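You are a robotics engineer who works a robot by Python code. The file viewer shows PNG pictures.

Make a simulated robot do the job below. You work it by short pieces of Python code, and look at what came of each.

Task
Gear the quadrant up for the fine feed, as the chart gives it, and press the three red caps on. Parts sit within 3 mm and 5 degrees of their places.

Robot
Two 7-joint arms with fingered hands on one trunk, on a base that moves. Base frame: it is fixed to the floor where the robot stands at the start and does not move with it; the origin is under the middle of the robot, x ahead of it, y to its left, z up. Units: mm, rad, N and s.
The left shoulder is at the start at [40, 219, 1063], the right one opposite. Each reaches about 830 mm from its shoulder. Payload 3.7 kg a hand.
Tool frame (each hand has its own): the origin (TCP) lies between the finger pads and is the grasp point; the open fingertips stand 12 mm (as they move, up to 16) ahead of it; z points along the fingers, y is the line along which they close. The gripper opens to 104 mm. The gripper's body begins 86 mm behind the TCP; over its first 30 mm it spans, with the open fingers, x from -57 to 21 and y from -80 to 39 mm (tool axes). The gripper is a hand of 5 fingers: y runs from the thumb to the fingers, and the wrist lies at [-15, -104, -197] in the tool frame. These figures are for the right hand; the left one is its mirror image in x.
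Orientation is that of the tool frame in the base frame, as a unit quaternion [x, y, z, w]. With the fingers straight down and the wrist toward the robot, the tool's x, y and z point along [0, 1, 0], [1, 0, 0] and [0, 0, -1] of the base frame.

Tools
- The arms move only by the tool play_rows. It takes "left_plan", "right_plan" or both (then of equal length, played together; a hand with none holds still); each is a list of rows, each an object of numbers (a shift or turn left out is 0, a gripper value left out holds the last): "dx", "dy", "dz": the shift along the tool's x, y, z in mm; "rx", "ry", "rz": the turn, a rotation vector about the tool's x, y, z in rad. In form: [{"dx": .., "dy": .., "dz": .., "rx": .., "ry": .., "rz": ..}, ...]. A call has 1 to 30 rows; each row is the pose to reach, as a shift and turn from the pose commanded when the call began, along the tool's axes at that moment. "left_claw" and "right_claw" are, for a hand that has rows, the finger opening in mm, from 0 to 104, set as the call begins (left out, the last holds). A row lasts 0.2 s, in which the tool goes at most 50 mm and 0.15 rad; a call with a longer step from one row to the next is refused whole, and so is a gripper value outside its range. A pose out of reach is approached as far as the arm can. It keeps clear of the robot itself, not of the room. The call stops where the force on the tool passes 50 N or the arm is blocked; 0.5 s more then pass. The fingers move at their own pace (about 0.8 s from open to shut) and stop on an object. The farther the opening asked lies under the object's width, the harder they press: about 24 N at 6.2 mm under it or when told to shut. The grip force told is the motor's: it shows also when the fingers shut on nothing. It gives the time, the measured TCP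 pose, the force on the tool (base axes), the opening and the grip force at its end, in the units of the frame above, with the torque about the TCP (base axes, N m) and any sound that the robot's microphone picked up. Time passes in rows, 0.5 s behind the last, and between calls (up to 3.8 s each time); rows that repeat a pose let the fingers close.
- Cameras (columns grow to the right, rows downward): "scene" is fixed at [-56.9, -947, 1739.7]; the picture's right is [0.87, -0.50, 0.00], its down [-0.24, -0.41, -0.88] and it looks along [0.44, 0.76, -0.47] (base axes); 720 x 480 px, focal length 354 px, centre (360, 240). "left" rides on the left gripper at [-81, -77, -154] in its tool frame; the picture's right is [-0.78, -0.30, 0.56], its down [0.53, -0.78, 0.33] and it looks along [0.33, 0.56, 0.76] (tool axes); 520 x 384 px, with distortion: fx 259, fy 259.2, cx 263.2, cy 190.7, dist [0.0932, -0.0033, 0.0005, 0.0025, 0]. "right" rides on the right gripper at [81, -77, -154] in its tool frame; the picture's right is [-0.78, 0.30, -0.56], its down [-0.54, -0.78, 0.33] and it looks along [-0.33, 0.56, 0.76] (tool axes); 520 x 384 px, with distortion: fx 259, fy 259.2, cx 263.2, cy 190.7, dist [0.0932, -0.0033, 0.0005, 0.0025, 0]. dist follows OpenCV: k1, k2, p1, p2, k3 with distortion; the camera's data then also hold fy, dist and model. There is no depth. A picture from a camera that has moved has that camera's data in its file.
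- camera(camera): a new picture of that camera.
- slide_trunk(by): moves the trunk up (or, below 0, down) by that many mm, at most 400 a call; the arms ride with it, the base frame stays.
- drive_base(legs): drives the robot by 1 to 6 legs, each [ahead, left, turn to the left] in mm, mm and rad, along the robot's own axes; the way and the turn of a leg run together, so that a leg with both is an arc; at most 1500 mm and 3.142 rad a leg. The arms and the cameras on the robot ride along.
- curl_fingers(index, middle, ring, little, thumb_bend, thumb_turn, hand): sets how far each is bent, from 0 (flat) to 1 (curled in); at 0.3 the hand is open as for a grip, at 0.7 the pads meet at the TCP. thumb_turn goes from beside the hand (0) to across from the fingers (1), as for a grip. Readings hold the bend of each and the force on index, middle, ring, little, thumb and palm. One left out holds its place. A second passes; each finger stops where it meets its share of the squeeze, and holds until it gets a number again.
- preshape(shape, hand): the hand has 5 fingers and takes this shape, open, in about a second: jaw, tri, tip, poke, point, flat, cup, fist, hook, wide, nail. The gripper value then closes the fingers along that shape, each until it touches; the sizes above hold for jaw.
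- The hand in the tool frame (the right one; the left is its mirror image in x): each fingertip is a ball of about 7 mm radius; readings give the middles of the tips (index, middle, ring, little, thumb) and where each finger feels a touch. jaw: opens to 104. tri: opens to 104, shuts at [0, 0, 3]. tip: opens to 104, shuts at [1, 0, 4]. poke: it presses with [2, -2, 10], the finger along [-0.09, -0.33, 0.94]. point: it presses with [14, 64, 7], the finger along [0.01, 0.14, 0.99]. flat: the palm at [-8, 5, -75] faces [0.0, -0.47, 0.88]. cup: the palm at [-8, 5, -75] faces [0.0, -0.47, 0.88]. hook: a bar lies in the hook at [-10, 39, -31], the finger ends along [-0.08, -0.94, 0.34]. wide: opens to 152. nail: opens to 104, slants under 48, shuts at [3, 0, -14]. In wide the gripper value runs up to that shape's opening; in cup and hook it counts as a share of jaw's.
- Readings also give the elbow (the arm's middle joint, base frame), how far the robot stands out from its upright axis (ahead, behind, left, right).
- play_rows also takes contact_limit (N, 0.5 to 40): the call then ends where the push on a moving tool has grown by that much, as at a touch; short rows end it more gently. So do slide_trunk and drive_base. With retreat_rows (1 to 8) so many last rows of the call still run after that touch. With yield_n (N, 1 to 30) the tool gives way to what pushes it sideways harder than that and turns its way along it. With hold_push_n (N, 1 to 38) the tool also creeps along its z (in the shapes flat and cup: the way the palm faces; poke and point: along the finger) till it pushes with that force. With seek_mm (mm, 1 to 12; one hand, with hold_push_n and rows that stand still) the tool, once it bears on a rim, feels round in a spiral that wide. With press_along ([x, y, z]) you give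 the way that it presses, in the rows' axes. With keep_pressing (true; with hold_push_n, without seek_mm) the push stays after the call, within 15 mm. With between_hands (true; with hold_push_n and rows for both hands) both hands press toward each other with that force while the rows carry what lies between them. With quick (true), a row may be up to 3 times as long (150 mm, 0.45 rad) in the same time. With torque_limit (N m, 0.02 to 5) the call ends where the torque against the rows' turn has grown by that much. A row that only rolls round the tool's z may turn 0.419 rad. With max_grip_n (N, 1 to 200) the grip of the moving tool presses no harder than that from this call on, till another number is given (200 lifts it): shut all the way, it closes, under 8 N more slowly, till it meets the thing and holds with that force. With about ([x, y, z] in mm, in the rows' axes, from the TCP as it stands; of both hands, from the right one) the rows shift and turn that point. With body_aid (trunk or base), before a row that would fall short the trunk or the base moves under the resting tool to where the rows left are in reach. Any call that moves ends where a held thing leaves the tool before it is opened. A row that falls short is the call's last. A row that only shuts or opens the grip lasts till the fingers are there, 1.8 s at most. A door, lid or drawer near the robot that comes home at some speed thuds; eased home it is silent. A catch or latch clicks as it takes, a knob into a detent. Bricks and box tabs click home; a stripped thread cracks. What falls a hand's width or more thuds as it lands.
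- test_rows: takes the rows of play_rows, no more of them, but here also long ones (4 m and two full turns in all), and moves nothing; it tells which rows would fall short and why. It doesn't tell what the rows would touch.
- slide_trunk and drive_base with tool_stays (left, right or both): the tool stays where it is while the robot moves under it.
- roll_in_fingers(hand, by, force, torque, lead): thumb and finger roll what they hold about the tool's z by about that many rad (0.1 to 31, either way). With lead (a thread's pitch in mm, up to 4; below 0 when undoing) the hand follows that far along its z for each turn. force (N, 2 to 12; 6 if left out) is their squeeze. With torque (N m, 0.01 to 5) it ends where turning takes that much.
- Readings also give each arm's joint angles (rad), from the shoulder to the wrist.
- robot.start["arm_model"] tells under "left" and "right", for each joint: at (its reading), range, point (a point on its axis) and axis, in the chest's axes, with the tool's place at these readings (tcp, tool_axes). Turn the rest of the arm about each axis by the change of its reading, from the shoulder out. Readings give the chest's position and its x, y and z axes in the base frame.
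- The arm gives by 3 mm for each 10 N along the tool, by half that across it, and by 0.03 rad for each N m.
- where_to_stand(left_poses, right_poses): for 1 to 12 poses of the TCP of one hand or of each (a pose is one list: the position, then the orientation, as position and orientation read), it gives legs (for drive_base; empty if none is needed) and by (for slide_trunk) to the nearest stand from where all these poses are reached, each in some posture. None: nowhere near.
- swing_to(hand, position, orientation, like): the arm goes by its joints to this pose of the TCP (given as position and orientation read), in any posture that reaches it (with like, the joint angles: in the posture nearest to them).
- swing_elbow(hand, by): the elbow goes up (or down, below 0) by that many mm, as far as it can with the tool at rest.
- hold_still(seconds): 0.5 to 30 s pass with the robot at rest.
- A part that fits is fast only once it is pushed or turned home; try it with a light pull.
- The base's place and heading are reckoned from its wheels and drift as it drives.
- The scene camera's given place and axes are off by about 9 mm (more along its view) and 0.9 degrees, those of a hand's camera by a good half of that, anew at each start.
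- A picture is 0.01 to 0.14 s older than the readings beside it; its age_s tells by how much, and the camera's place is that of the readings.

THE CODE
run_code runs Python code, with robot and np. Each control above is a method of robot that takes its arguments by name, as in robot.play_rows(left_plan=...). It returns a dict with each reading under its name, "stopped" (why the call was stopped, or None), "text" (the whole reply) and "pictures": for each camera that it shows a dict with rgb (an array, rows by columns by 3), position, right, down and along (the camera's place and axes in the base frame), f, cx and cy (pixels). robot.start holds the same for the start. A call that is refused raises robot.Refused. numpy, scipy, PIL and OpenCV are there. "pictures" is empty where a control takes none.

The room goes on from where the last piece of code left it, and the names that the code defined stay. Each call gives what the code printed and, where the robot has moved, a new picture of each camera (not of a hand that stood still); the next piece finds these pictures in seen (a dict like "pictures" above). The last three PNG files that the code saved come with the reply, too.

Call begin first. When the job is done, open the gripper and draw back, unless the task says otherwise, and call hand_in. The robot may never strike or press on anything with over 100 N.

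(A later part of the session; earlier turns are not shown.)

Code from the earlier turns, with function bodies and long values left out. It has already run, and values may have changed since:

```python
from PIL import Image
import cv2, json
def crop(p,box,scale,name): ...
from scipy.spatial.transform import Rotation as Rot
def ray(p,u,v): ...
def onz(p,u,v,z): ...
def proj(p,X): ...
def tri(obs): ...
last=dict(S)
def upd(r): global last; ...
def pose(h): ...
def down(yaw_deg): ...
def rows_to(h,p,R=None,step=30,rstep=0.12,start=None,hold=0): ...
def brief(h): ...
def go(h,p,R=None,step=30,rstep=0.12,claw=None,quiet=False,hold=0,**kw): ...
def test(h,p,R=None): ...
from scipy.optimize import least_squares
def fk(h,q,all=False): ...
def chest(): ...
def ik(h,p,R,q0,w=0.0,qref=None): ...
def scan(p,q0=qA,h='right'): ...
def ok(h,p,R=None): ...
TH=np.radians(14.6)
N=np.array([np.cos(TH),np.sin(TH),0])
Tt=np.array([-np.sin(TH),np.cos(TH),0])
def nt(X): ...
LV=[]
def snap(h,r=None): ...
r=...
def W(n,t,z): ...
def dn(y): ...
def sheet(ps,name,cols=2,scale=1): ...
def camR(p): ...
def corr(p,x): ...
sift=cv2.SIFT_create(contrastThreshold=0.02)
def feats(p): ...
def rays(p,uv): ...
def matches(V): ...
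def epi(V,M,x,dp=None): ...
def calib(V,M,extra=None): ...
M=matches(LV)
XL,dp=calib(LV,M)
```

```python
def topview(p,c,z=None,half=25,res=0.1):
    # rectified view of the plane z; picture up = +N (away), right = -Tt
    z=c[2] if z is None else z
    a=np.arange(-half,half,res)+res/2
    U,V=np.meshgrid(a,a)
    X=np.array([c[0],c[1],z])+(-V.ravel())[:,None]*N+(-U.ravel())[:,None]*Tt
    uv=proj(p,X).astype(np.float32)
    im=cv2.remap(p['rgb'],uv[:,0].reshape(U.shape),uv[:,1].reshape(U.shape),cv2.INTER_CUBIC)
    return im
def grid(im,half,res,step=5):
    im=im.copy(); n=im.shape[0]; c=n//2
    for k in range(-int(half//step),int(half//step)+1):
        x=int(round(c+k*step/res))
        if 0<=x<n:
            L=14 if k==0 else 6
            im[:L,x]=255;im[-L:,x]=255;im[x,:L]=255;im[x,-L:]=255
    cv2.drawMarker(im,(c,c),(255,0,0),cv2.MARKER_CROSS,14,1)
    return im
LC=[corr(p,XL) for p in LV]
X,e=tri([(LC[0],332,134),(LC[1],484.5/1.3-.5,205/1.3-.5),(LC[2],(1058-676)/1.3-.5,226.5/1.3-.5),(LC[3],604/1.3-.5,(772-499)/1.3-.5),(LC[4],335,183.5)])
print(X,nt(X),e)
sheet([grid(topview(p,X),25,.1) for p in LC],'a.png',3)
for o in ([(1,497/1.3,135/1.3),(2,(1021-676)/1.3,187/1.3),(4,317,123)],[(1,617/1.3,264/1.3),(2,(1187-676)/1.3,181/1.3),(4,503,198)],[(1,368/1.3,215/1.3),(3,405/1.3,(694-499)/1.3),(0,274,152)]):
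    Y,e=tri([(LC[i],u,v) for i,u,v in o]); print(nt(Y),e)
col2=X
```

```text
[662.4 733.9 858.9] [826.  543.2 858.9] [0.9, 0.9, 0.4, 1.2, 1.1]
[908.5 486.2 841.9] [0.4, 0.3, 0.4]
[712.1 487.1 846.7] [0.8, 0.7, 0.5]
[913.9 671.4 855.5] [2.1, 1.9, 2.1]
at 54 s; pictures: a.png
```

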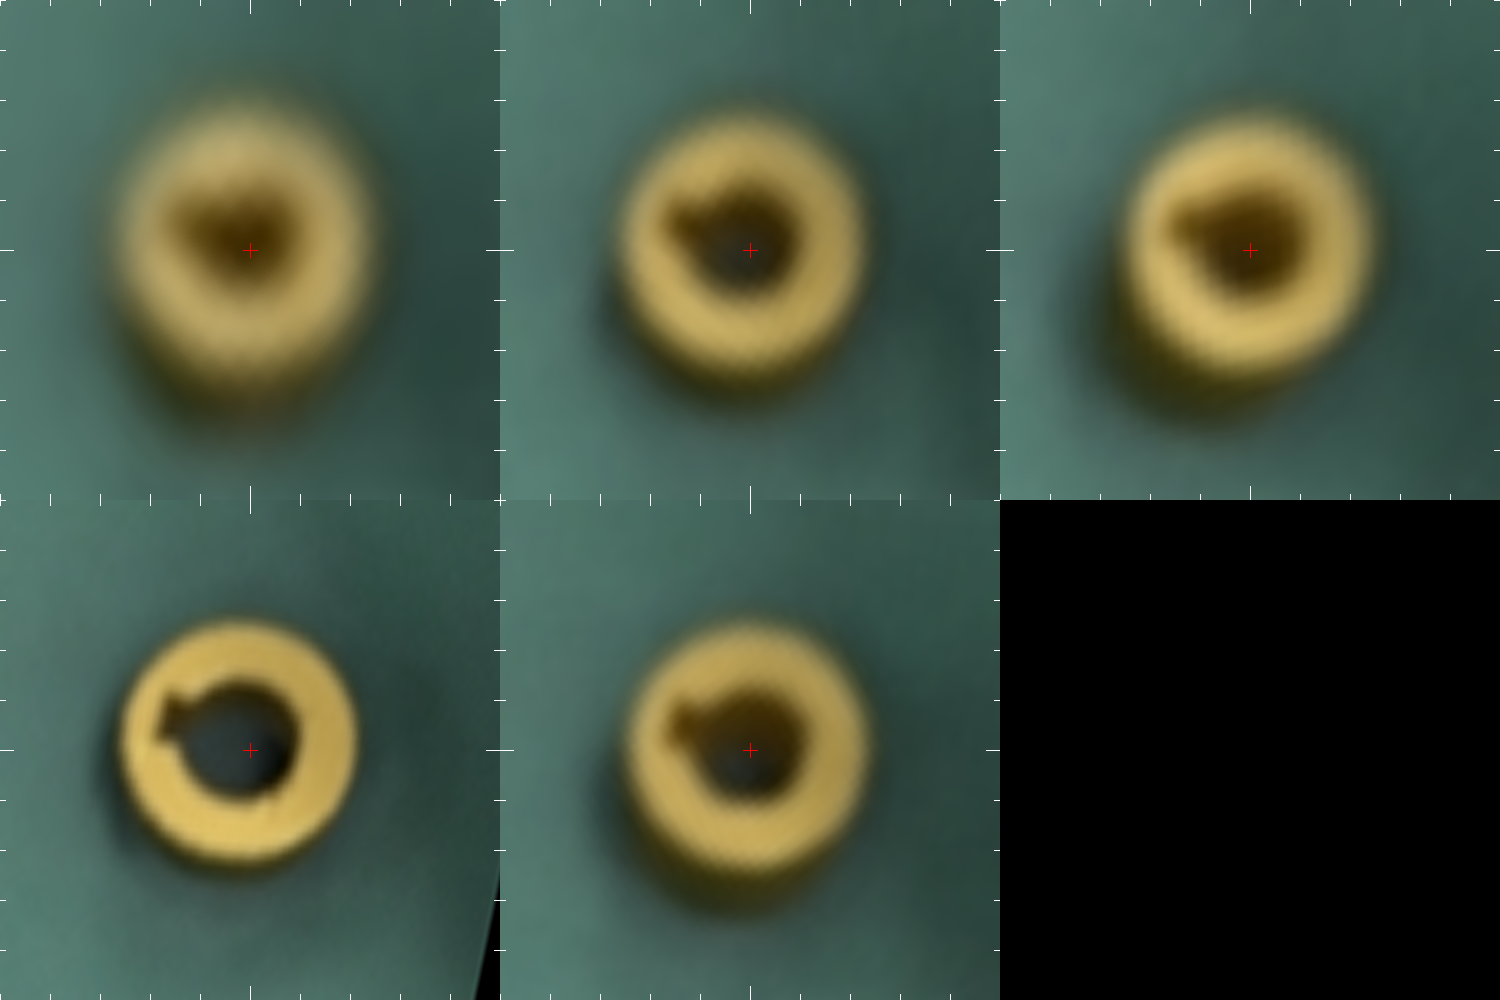

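```python
upd(robot.play_rows(left_plan=[{}]*2,left_claw=42))
go('left',W(826.5,560,910),dn(-22))
go('left',W(826.5,543.5,885),dn(-22),step=10)
p=corr(snap('left'),XL); LV.append(p)
def overlay(p,h,extra=[],name='a.png',box=None,scale=4):
    t,R=p['tcp']; tips=np.array(last[h+'_fingertips']); uv=proj(p,t+R.apply(tips))
    box=box or (180,140,380,330)
    im=np.array(Image.fromarray(p['rgb']).crop(box).resize(((box[2]-box[0])*scale,(box[3]-box[1])*scale),Image.LANCZOS))
    f=lambda a:(int((a[0]+.5-box[0])*scale),int((a[1]+.5-box[1])*scale))
    for a,tp in zip(uv,tips):
        d=np.linalg.norm(t+R.apply(tp)-p['position']); cv2.circle(im,f(a),int(7*259/d*scale),(255,0,255),1)
    for X in extra: cv2.drawMarker(im,f(proj(p,X)[0]),(255,0,0),cv2.MARKER_CROSS,12,1)
    Image.fromarray(im).save(name)
overlay(p,'left',[col2])
Image.fromarray(grid(topview(p,col2),25,.1)).save('b.png')
```

```text
left pos [655.7 750.5 909.2] yaw -7.7 z [-0.011  0.001 -1.   ] F [0.0, -0.3, 1.0] T [0.02, 0.01, 0.0] gap 41.2 grip 0.1 stopped: None
left pos [662.4 733.  885.8] yaw -7.1 z [ 0.004  0.001 -1.   ] F [0.5, -0.1, -0.7] T [0.01, 0.01, 0.02] gap 41.2 grip 0.0 stopped: None
at 58 s; pictures: scene, left, a.png, b.png
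```

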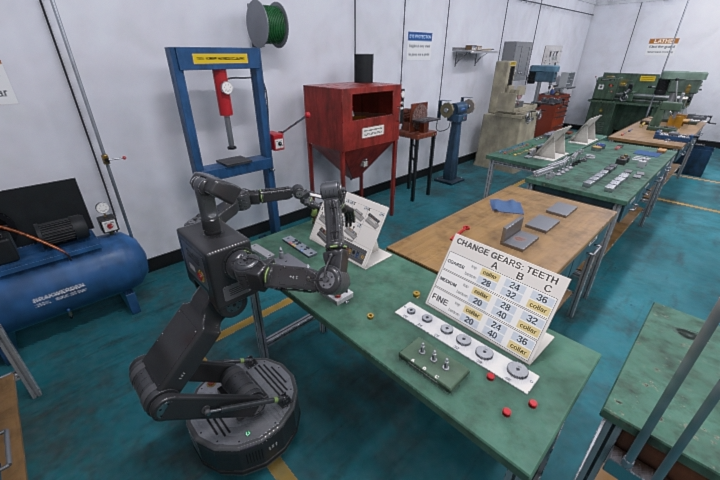

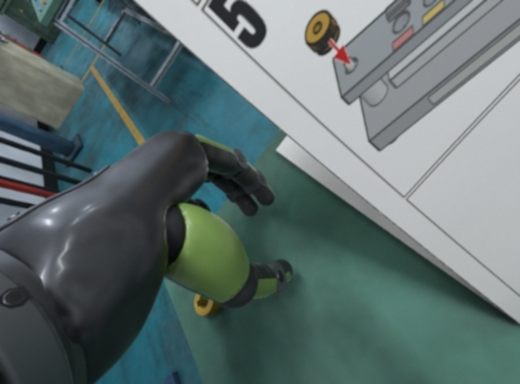

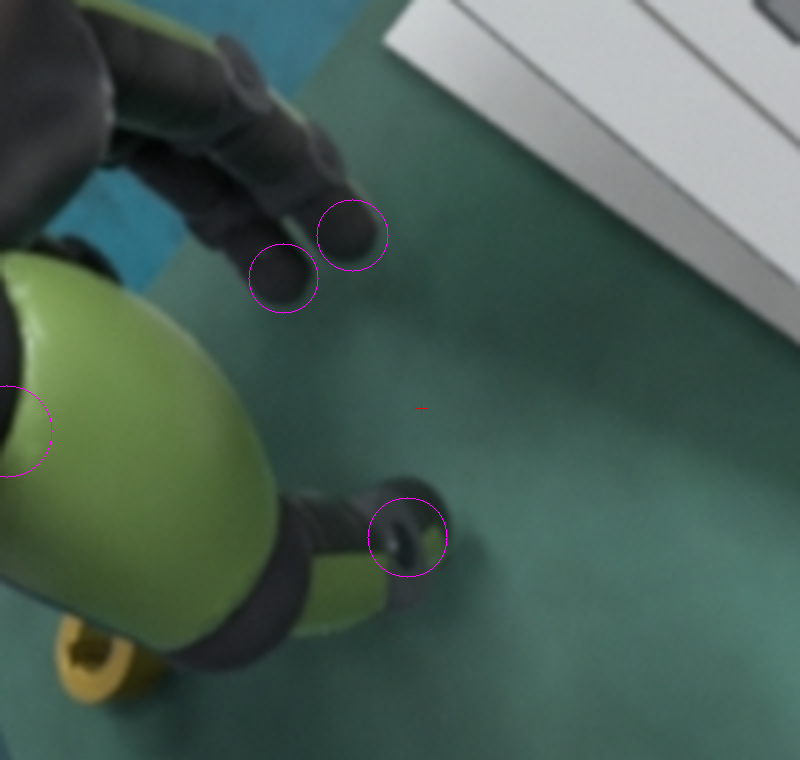

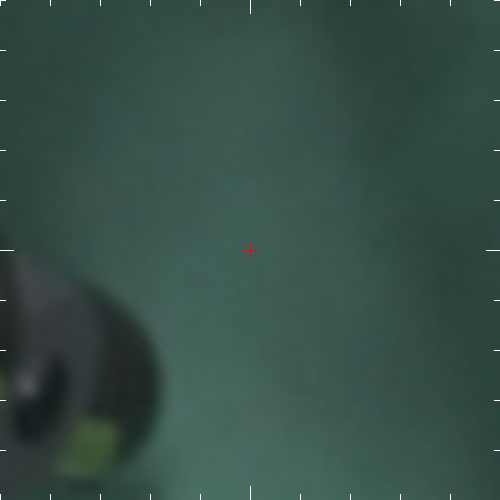

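```python
p=corr(snap('left'),XL)
crop(p,(150,250,270,350),8,'a.png')
print(nt(onz(p,203,304,858)))
crop(seen['left'],(150,250,270,350),8,'b.png')
crop(LV[-1],(150,250,270,350),8,'c.png')
print(r['text'])
```

```text
[851.1 635.9 858. ]
clock: 44.6
left_position: [361.2, 775.4, 1200.4]
left_orientation: [0.681, 0.732, -0.001, -0.001]
left_ft_force: [-0.1, -0.4, 0.6]
left_mean force: [-0.11, 0.15, -0.08]
left_wrist_torque: [0.03, -0.01, 0.01]
left_finger_gap: 28.0
left_grasp_force: 0.2
left_shape: tri
left_bend: [0.6, 0.59, 0.95, 0.96, 0.59, 1.0]
left_finger forces: [0.1, 0.0, 0.1, 0.1, 0.0, 0.0]
left_fingertips: [[-7.5, 20.7, 3.8], [8.5, 21.2, 4.2], [25.3, -6.9, -55.4], [36.8, -8.1, -61.0], [-0.3, -21.6, 3.2]]
left_joint angles: [2.361, 1.094, -1.407, 1.623, 1.752, -1.812, 0.429]
left_elbow: [81.4, 871.3, 1179.3]
right_position: [496.6, 159.1, 1130.0]
right_orientation: [0.389, 0.921, 0.001, 0.0]
right_ft_force: [0.5, 0.7, -0.8]
right_mean force: [0.0, 0.12, -0.07]
right_wrist_torque: [0.0, -0.03, 0.03]
right_finger_gap: 103.8
right_grasp_force: 0.0
right_shape: jaw
right_bend: [0.3, 0.3, 0.3, 0.3, 0.3, 0.97]
right_finger forces: [0.1, 0.1, 0.0, 0.0, 0.1, 0.1]
right_fingertips: [[6.4, 58.3, 2.7], [-12.0, 59.2, 4.6], [-27.8, 58.6, -0.1], [-43.2, 56.5, -18.4], [0.1, -58.5, 2.0]]
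right_joint angles: [1.735, 1.159, -0.766, 1.857, 1.782, -1.827, 0.281]
right_elbow: [349.5, -90.8, 1101.3]
left joints allow a turn about the tool's z of: [1.396, -1.745]
trunk travel left (down, up): [-299.0, 173.0]
robot x, y, heading: [57.3, 353.4, 0.251]
stands out: [462.0, 399.0, 559.0, 579.0]
chest position: [53.8, 357.4, 1061.1]
chest axes: [[0.969, 0.247, -0.0007], [-0.247, 0.969, 0.0], [0.0006, 0.0002, 1.0]]
at 58 s; pictures: a.png, b.png, c.png
```

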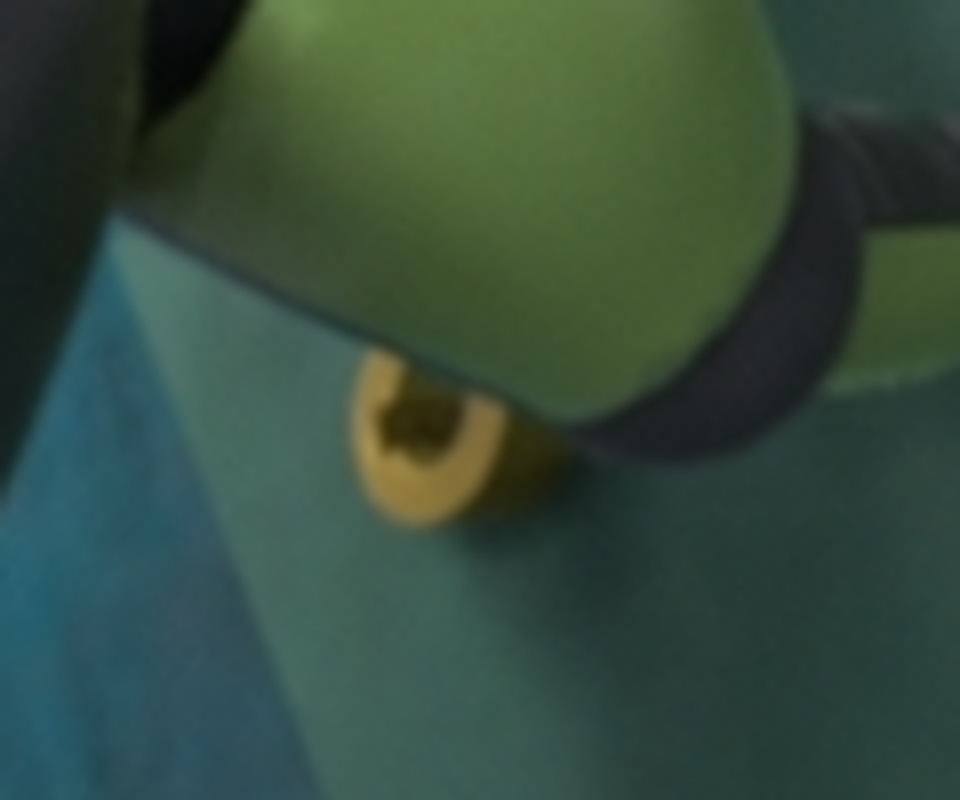

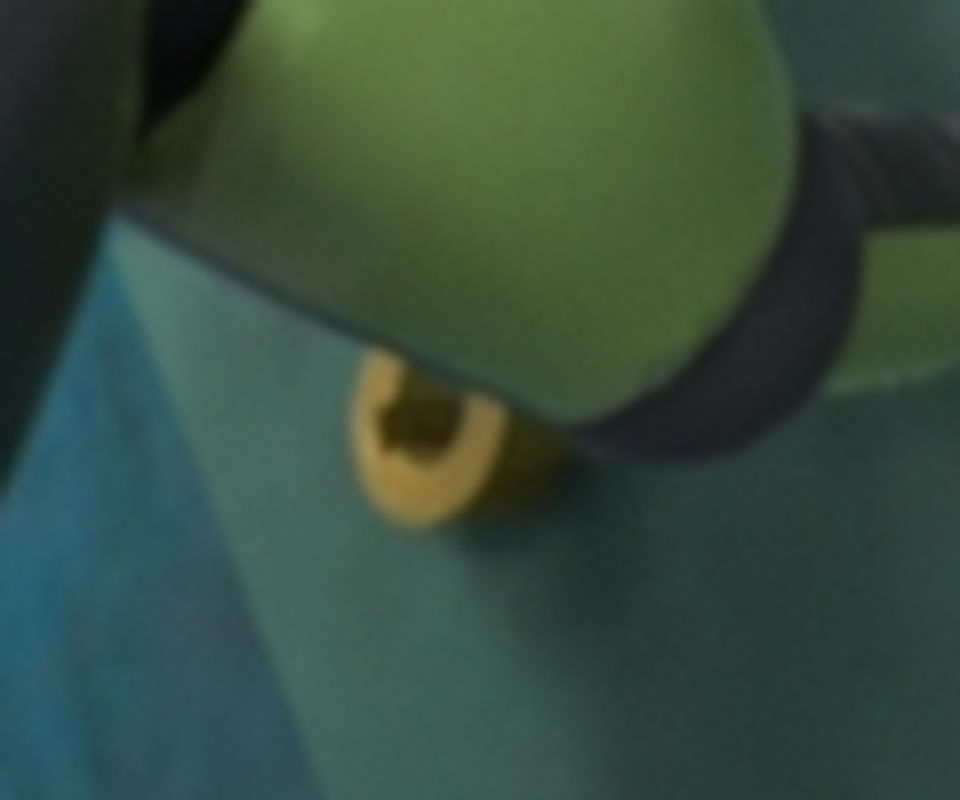

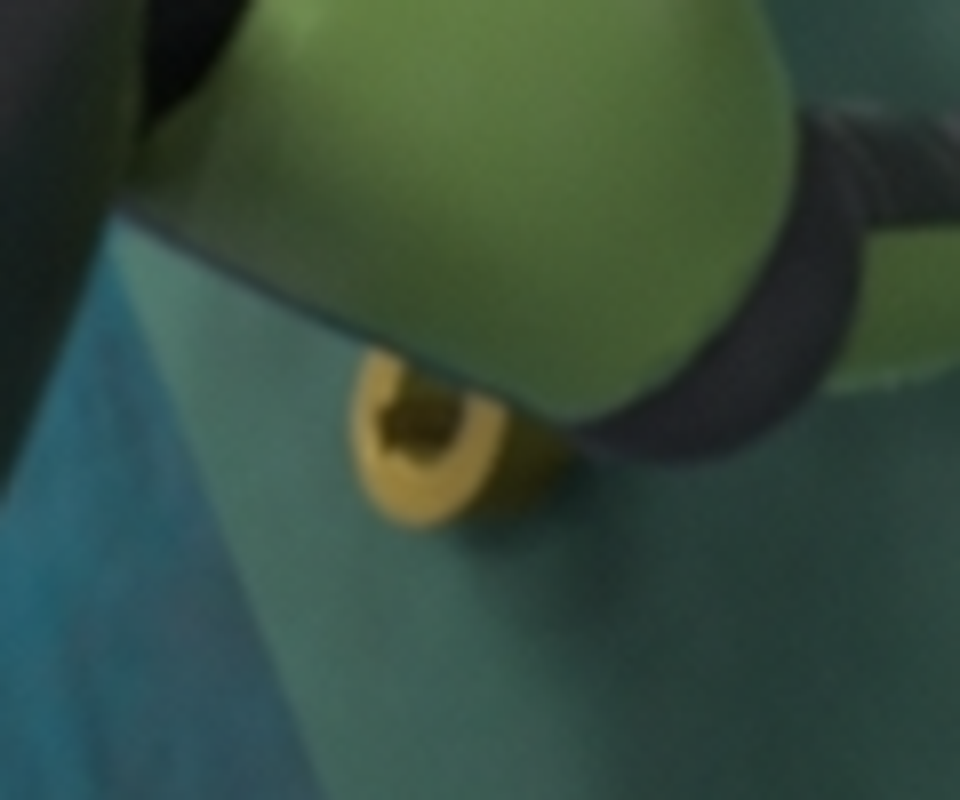

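```python
go('left',W(826.5,560,930),dn(-22))
V=[]
for v in [(810,700,930,10),(830,660,910,-15)]:
    if ok('left',W(*v[:3]),dn(v[3])):
        go('left',W(*v[:3]),dn(v[3])); V.append(corr(snap('left'),XL))
sheet([grid(topview(p,W(851,636,858)),25,.1) for p in V],'a.png',2)
```

```text
left pos [659.7 750.6 930.4] yaw -7.1 z [ 0.004  0.001 -1.   ] F [0.2, -0.1, 0.2] T [-0.01, 0.01, -0.04] gap 41.2 grip 0.0 stopped: None
left pos [607.6 881.6 929.1] yaw 24.6 z [-0.002 -0.003 -1.   ] F [0.1, 0.2, 0.4] T [-0.02, 0.02, 0.01] gap 41.2 grip 0.0 stopped: None
left pos [637.5 849.1 909. ] yaw -0.6 z [-0.    -0.003 -1.   ] F [0.2, -0.4, 0.3] T [0.02, -0.04, 0.0] gap 41.2 grip 0.0 stopped: None
at 62 s; pictures: scene, left, a.png
```

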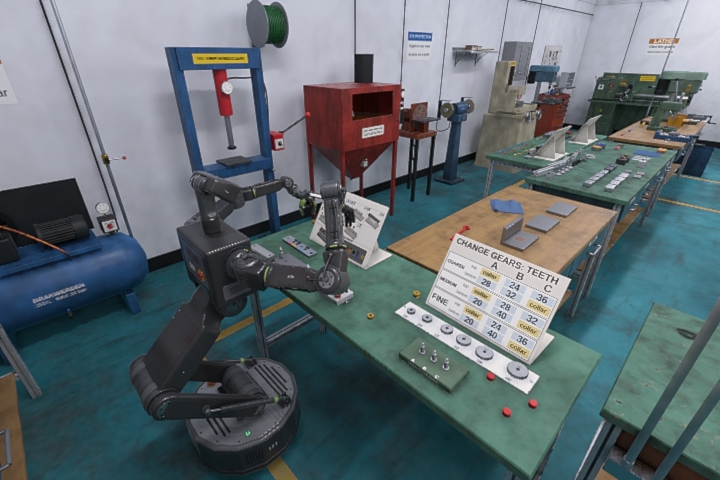

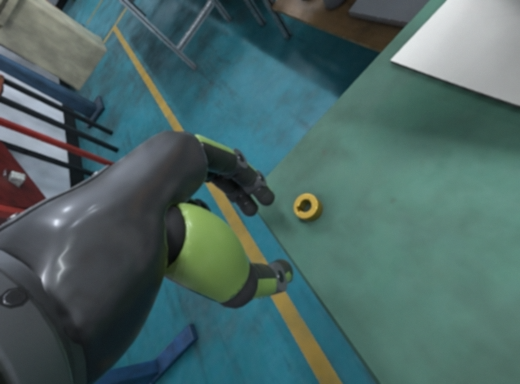

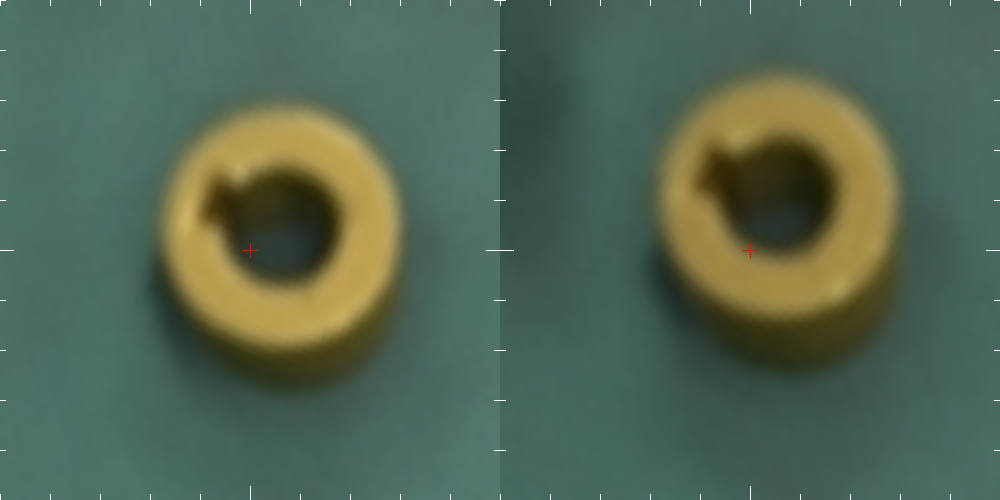

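```python
col2=W(854,633,858)
go('left',W(854,633,882),dn(-15),step=10)
p=corr(snap('left'),XL); V.append(p)
overlay(p,'left',[col2])
Image.fromarray(grid(topview(p,col2),25,.1)).save('b.png')
print(nt(pose('left')[0]))
```

```text
left pos [667.7 826.4 881.3] yaw -0.6 z [-0.001  0.001 -1.   ] F [-1.0, -0.3, 0.6] T [0.01, -0.04, 0.02] gap 41.2 grip 0.2 stopped: None
[854.4 631.4 881.3]
at 63 s; pictures: scene, left, a.png, b.png
```

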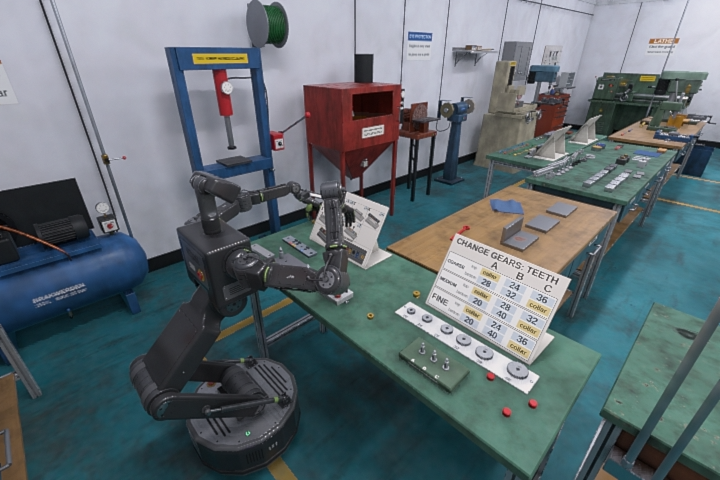

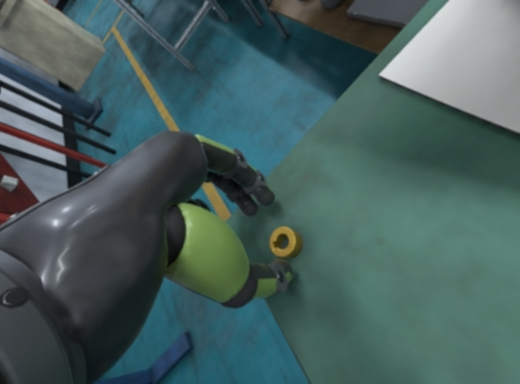

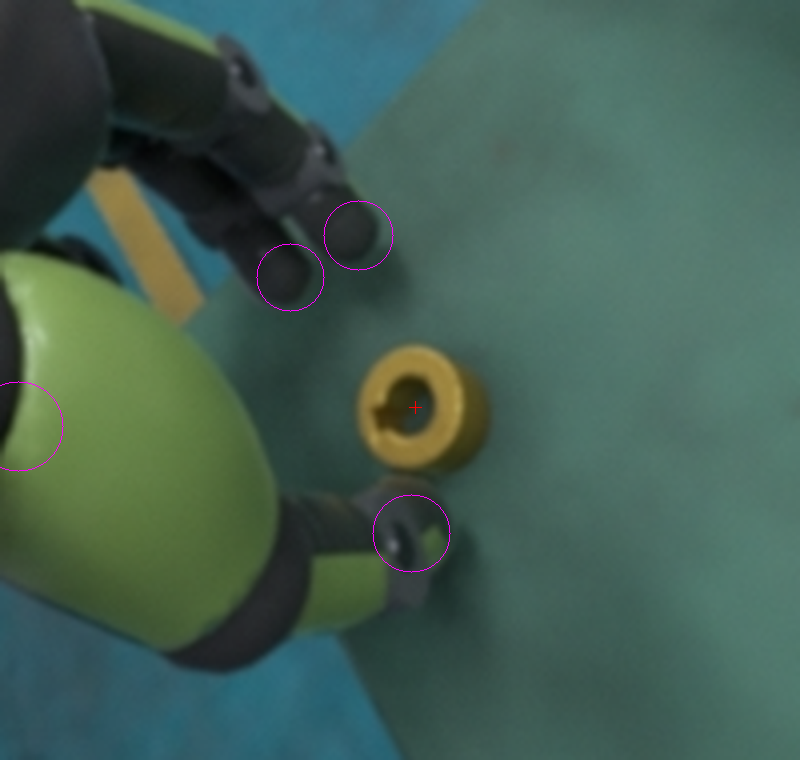

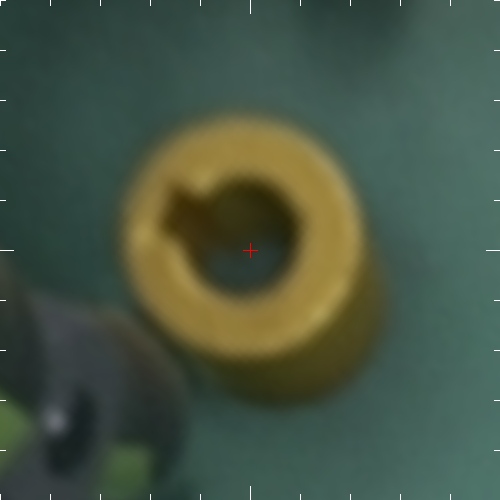

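```python
go('left',W(855,633.5,868),dn(-15),step=5)
r=go('left',W(855,633.5,850),dn(-15),step=1.5,contact_limit=2.5)
print(r['text'])
```

```text
left pos [665.7 829.1 869.1] yaw 0.0 z [ 0.     0.003 -1.   ] F [0.8, -0.4, -0.1] T [-0.01, -0.01, -0.02] gap 41.2 grip 0.1 stopped: None
left pos [666.8 829.2 862. ] yaw -0.2 z [-0.001  0.004 -1.   ] F [-0.5, -0.3, 0.9] T [0.02, 0.03, 0.02] gap 42.3 grip 0.2 stopped: stopped in row 8 (left hand): the force on the tool changed by as much as was asked; the commanded pose now lies on the row's line, as far along as the tool got
clock: 66.7
left_position: [666.8, 829.2, 862.0]
left_orientation: [0.708, 0.706, 0.001, -0.002]
left_ft_force: [-0.5, -0.3, 0.9]
left_wrist_torque: [0.02, 0.03, 0.02]
left_finger_gap: 42.3
left_grasp_force: 0.2
left_shape: tri
left_bend: [0.54, 0.54, 0.95, 0.96, 0.54, 1.0]
left_finger forces: [0.0, 0.0, 0.0, 0.0, 0.5, 0.0]
left_fingertips: [[-8.5, 27.8, 4.4], [8.5, 28.0, 3.9], [25.3, -6.9, -55.4], [36.2, -7.7, -61.1], [-0.1, -28.5, 2.8]]
left_touch: [-, -, -, -, [-4.0, -32.7, 12.0]]
left_joint angles: [1.555, 0.562, -1.532, 0.714, 1.611, -0.937, -0.124]
left_elbow: [273.5, 797.7, 1057.8]
right_position: [497.3, 160.2, 1129.4]
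right_orientation: [0.389, 0.921, 0.001, 0.0]
right_ft_force: [0.3, -0.1, -0.5]
right_wrist_torque: [0.0, -0.03, -0.01]
right_finger_gap: 103.8
right_grasp_force: 0.1
right_shape: jaw
right_bend: [0.3, 0.3, 0.3, 0.3, 0.3, 0.97]
right_finger forces: [0.0, 0.1, 0.0, 0.1, 0.0, 0.0]
right_fingertips: [[6.4, 58.3, 2.7], [-12.0, 59.2, 4.6], [-27.8, 58.6, -0.1], [-43.2, 56.5, -18.4], [0.1, -58.5, 2.0]]
right_joint angles: [1.737, 1.164, -0.771, 1.864, 1.785, -1.822, 0.283]
right_elbow: [344.9, -89.7, 1099.8]
left joints allow a turn about the tool's z of: [0.175, -1.222]
trunk travel left (down, up): [-300.0, 171.0]
robot x, y, heading: [57.3, 353.4, 0.251]
stands out: [777.0, 398.0, 431.0, 580.0]
chest position: [56.2, 356.9, 1061.8]
chest axes: [[0.969, 0.247, -0.0019], [-0.247, 0.969, 0.0005], [0.002, 0.0, 1.0]]
stopped in row 8 (left hand): the force on the tool changed by as much as was asked; the commanded pose now lies on the row's line, as far along as the tool got
at 67 s; pictures: scene, left
```

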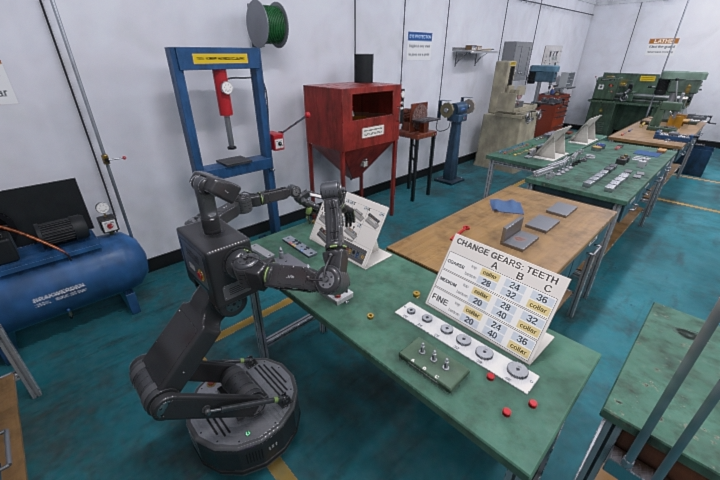

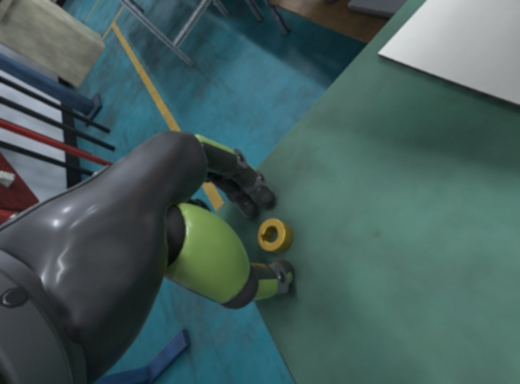

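```python
def fing(h):
    print(' tips',last[h+'_fingertips'][:2],last[h+'_fingertips'][4],'ff',last[h+'_finger forces'],'touch',last.get(h+'_touch') if h+'_touch' in last['text'] else None)
r=upd(robot.play_rows(left_plan=[{}]*6,left_claw=0,max_grip_n=8))
brief('left');fing('left')
p=corr(snap('left'),XL); overlay(p,'left',[col2])
```

```text
left pos [667.  829.3 862.2] yaw -0.6 z [-0.001  0.004 -1.   ] F [0.4, 0.2, 2.1] T [-0.02, 0.01, -0.04] gap 12.8 grip 8.3 stopped: None
 tips [[-8.9, 16.5, 4.6], [9.7, 11.2, 3.4]] [0.2, -15.3, 3.1] ff [6.4, 2.9, 0.0, 0.0, 7.8, 0.1] touch [[-8.4, 12.6, 5.9], [3.9, 6.9, 2.7], None, None, [-2.3, -9.7, 4.8]]
at 70 s; pictures: scene, left, a.png
```

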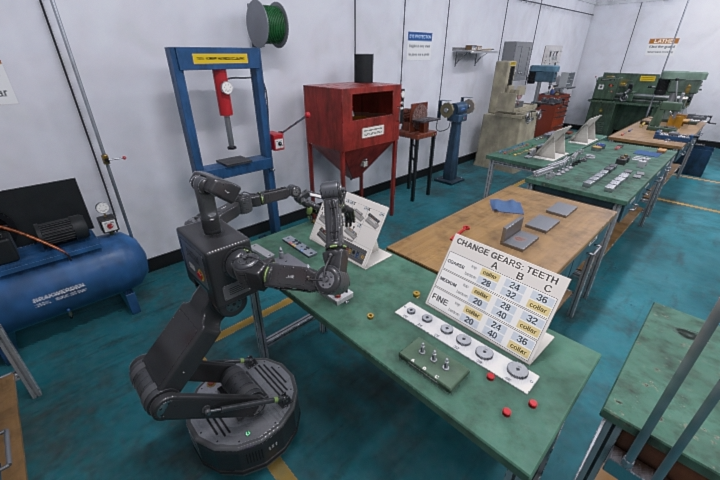

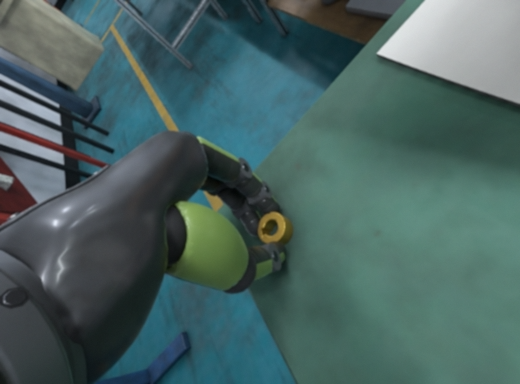

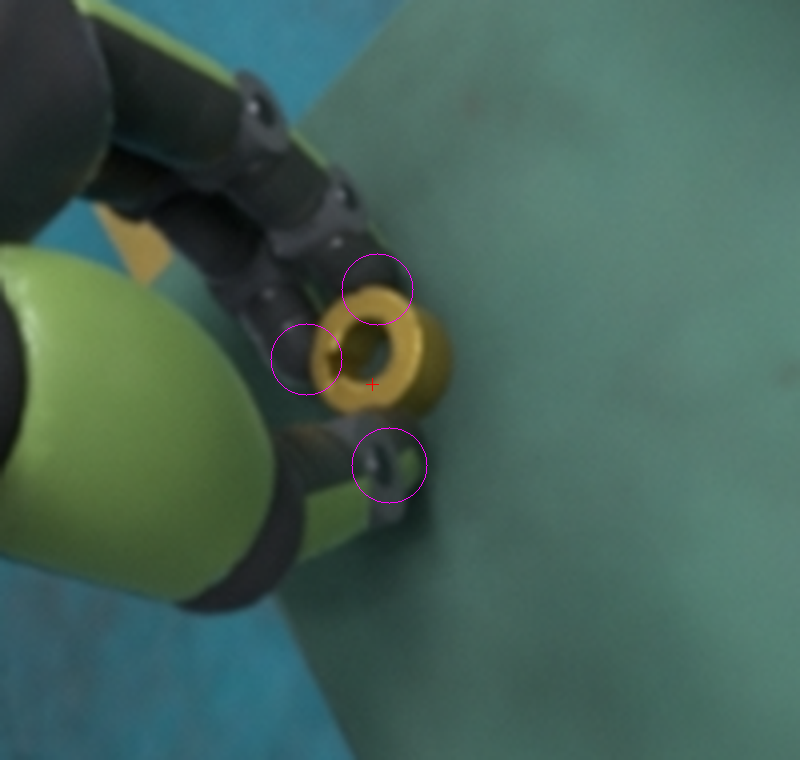

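```python
def rel(h,dx=0,dy=0,dz=0,rz=0,n=3,hold=0,claw=None,quiet=False,**kw):
    rows=[dict(dx=dx*(i+1)/n,dy=dy*(i+1)/n,dz=dz*(i+1)/n,rz=rz*(i+1)/n) for i in range(n)]
    rows+= [rows[-1]]*hold
    a={h+'_plan':rows}
    if claw is not None: a[h+'_claw']=claw
    r=upd(robot.play_rows(**a,**kw))
    if not quiet: brief(h);fing(h)
    return r
rel('left',dz=-10,n=4,hold=5)
p=corr(snap('left'),XL); overlay(p,'left',[col2])
```

```text
left pos [666.4 829.2 870.9] yaw -0.6 z [-0.001  0.004 -1.   ] F [1.1, -0.1, 0.3] T [0.02, 0.01, 0.03] gap 12.3 grip 8.3 stopped: None
 tips [[-8.9, 16.5, 4.6], [7.8, 10.4, 3.0]] [0.2, -15.3, 3.1] ff [6.0, 2.4, 0.1, 0.0, 7.6, 0.0] touch [[-7.6, 12.7, 4.1], [4.4, 6.6, 4.3], None, None, [-2.5, -10.0, 3.2]]
at 72 s; pictures: scene, left, a.png
```

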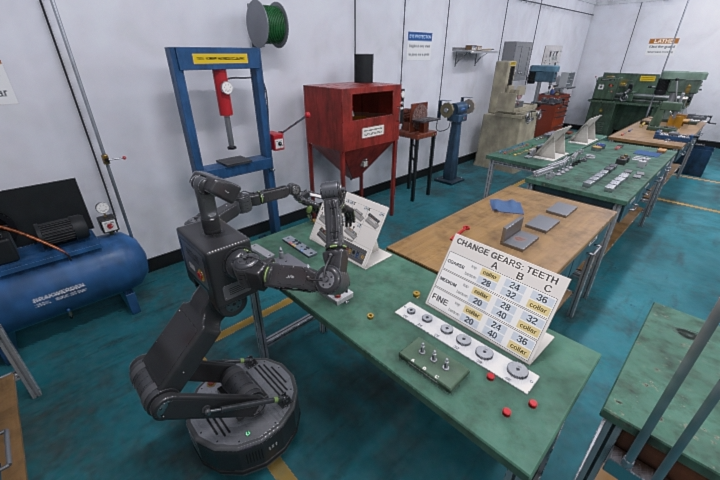

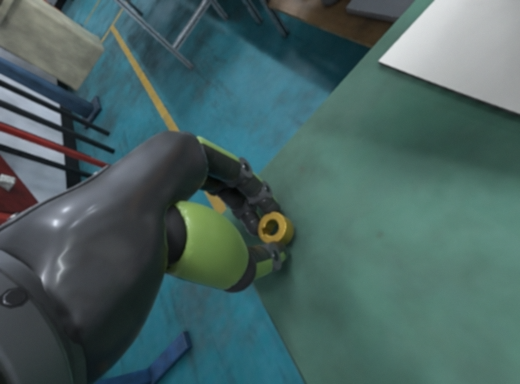

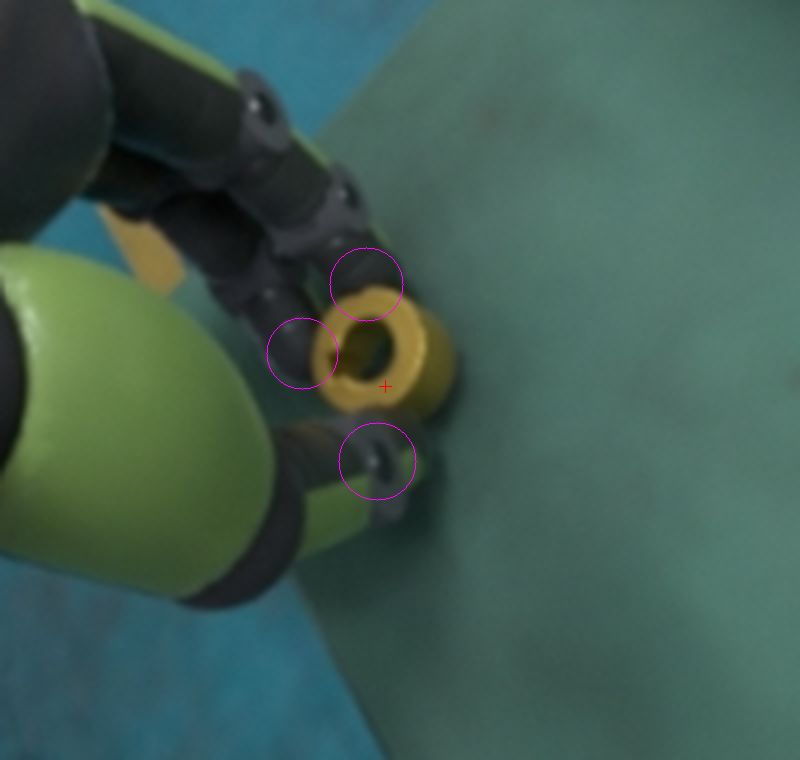

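```python
go('left',W(770,600,869),dn(-15),step=20)
r=go('left',W(770,600,858),dn(-15),step=1.5,contact_limit=2.0);fing('left')
rel('left',n=4,claw=40,max_grip_n=200)
p=corr(snap('left'),XL); overlay(p,'left',[])
def toolview(p,z,half=25,res=0.1,c=(0,0)):
    # plane at tool z; picture up = +y tool, right = -x tool
    t,R=p['tcp']; a=np.arange(-half,half,res)+res/2; U,Vv=np.meshgrid(a,a)
    X=t+R.apply(np.c_[c[0]-U.ravel(),c[1]-Vv.ravel(),np.full(U.size,z)])
    uv=proj(p,X).astype(np.float32)
    return cv2.remap(p['rgb'],uv[:,0].reshape(U.shape),uv[:,1].reshape(U.shape),cv2.INTER_CUBIC)
Image.fromarray(grid(toolview(p,2),25,.1)).save('b.png')
```

```text
left pos [594.4 773.3 870.1] yaw 0.2 z [ 0.007 -0.001 -1.   ] F [0.0, -0.2, -0.5] T [0.0, 0.01, 0.0] gap 12.3 grip 7.7 stopped: None
left pos [593.1 774.9 861.8] yaw -0.6 z [-0.008  0.003 -1.   ] F [0.4, 0.6, 1.5] T [0.02, 0.02, 0.0] gap 13.9 grip 8.3 stopped: stopped in row 8 (left hand): the force on the tool changed by as much as was asked; the commanded pose now lies on the row's line, as far along as the tool got
 tips [[-8.9, 16.5, 4.6], [9.0, 10.5, 3.6]] [0.2, -15.3, 3.1] ff [6.5, 1.7, 0.0, 0.0, 8.2, 0.0] touch [[-7.3, 12.9, 4.0], [4.7, 6.7, 3.6], None, None, [-1.7, -10.0, 4.5]]
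left pos [593.  775.  861.8] yaw -0.5 z [-0.007  0.001 -1.   ] F [0.1, 0.1, 0.8] T [-0.01, -0.02, 0.01] gap 40.3 grip 0.0 stopped: None
 tips [[-9.2, 26.7, 3.5], [9.3, 26.6, 3.3]] [1.0, -27.7, 2.4] ff [0.3, 0.0, 0.0, 0.0, 0.0, 0.0] touch [[-13.0, 28.2, 12.0], None, None, None, None]
at 77 s; pictures: scene, left, a.png, b.png
```

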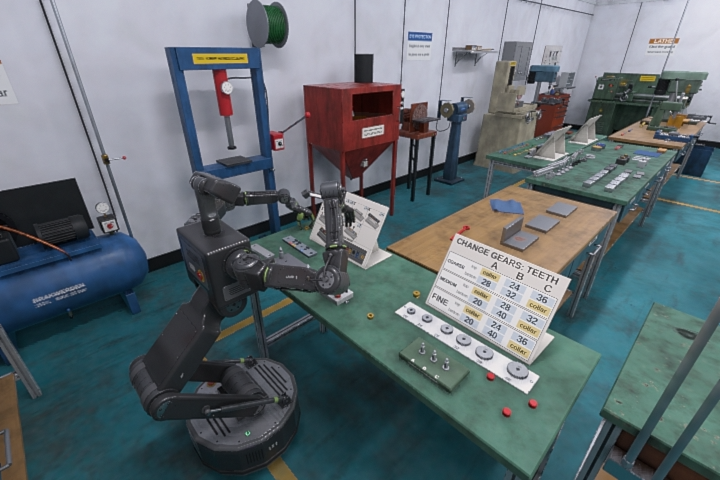

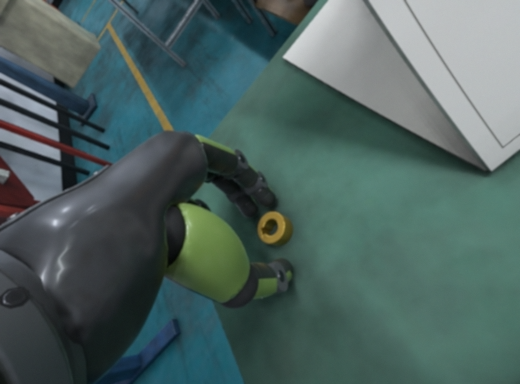

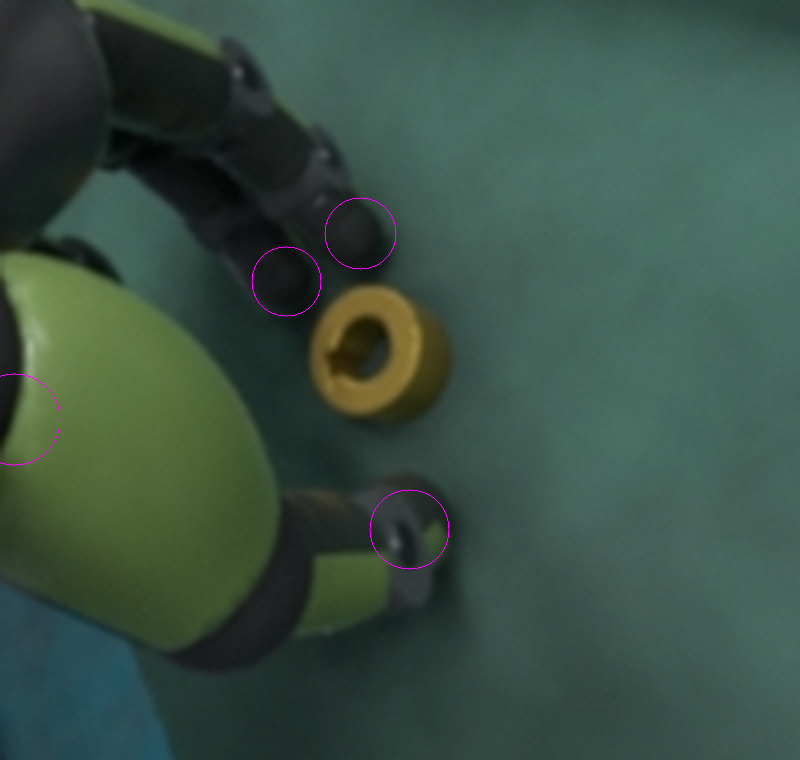

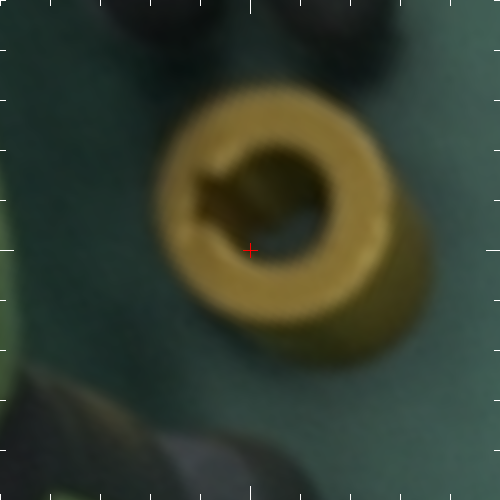

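```python
rel('left',dz=-2,n=1,quiet=True)
rel('left',dx=-6,dy=1,n=2,quiet=True)
rel('left',dz=1.7,n=2,quiet=True)
rel('left',n=4,claw=22)
rel('left',n=4,claw=15)
p=corr(snap('left'),XL); overlay(p,'left',[])
Image.fromarray(grid(toolview(p,2),25,.1)).save('b.png')
```

```text
left pos [595.6 769.6 863.2] yaw -0.5 z [-0.007  0.001 -1.   ] F [-0.2, 0.4, -0.6] T [-0.01, 0.02, 0.02] gap 20.8 grip 1.7 stopped: None
 tips [[-7.7, 15.3, 4.3], [8.6, 18.2, 3.1]] [-0.1, -15.9, 1.5] ff [0.9, 0.8, 0.1, 0.0, 1.0, 0.0] touch [[-5.0, 11.9, 4.2], [5.6, 12.4, 3.4], None, None, [1.8, -10.5, 1.9]]
left pos [595.6 769.7 863.2] yaw -0.5 z [-0.007  0.001 -1.   ] F [0.7, -0.1, -0.2] T [0.02, -0.02, 0.0] gap 17.8 grip 10.7 stopped: None
 tips [[-9.0, 14.1, 3.8], [8.7, 16.3, 2.8]] [-1.2, -14.0, 2.4] ff [5.5, 6.2, 0.0, 0.1, 10.9, 0.1] touch [[-6.0, 11.2, 4.9], [6.3, 11.2, 3.4], None, None, [-0.1, -9.1, 1.3]]
at 83 s; pictures: scene, left, a.png, b.png
```

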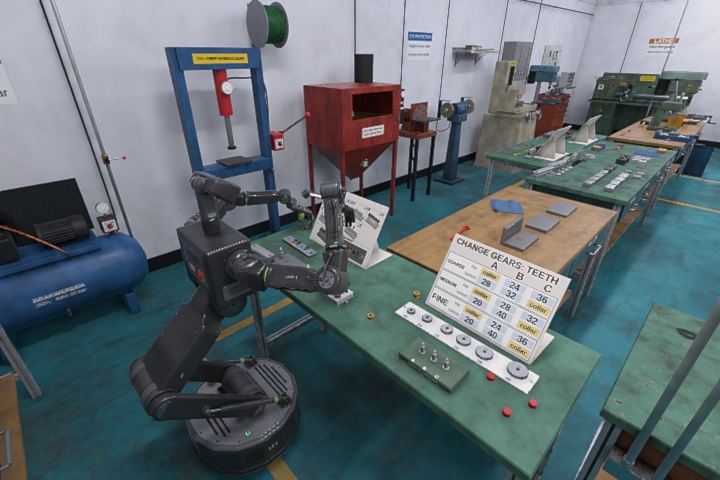

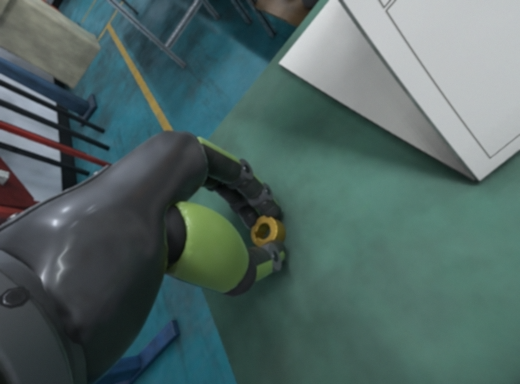

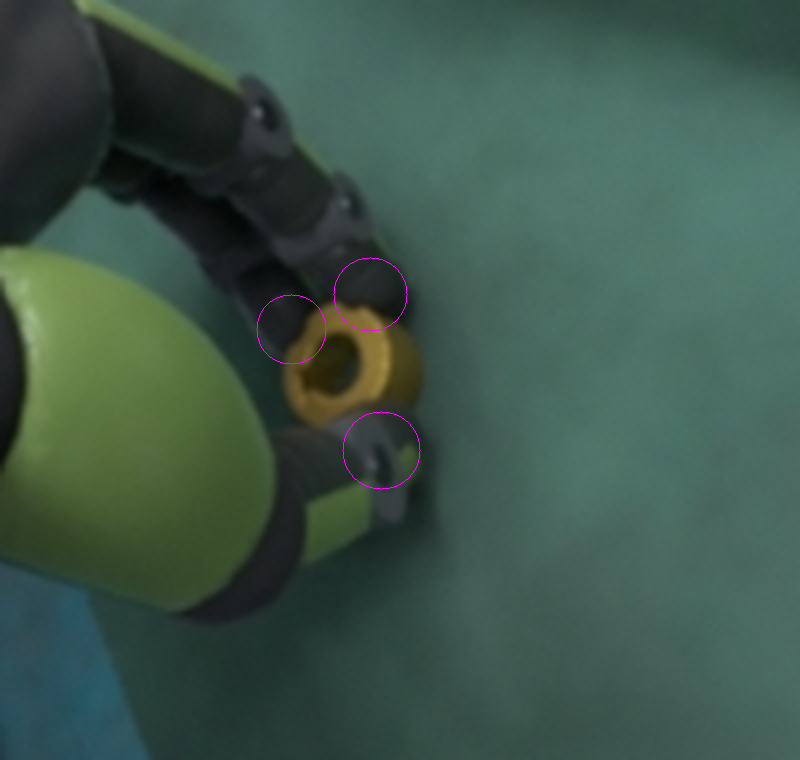

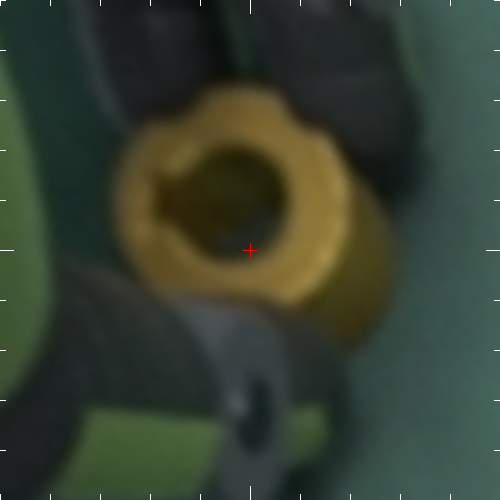

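```python
rel('left',dz=-10,n=4,hold=5)
p0=corr(snap('left'),XL)
upd(robot.hold_still(seconds=8)); brief('left'); fing('left')
p=corr(snap('left'),XL)
sheet([grid(toolview(q,2),25,.1) for q in (p0,p)],'a.png')
crop(p0,(230,190,310,270),6,'b.png');crop(p,(230,190,310,270),6,'c.png')
```

```text
left pos [594.1 770.  871.9] yaw -0.5 z [-0.007  0.001 -1.   ] F [0.5, 0.2, -1.4] T [0.0, 0.01, -0.02] gap 19.1 grip 15.4 stopped: None
 tips [[-9.1, 13.9, 2.6], [10.3, 15.5, 2.5]] [-1.2, -14.0, 2.4] ff [5.2, 6.5, 0.1, 0.0, 11.7, 0.0] touch [[-6.6, 10.9, 3.6], [7.7, 11.6, 2.7], None, None, [0.3, -8.7, 2.0]]
left pos [594.1 770.  871.8] yaw -0.5 z [-0.007  0.001 -1.   ] F [-0.9, 0.1, -0.2] T [-0.04, 0.01, 0.04] gap 19.0 grip 15.3 stopped: None
 tips [[-9.1, 13.9, 2.6], [8.9, 16.0, 2.6]] [0.0, -14.2, 3.0] ff [5.0, 7.6, 0.0, 0.0, 12.6, 0.1] touch [[-5.9, 11.0, 3.4], [7.0, 12.2, 3.1], None, None, [0.9, -8.9, 2.2]]
at 93 s; pictures: scene, left, a.png, b.png, c.png
```

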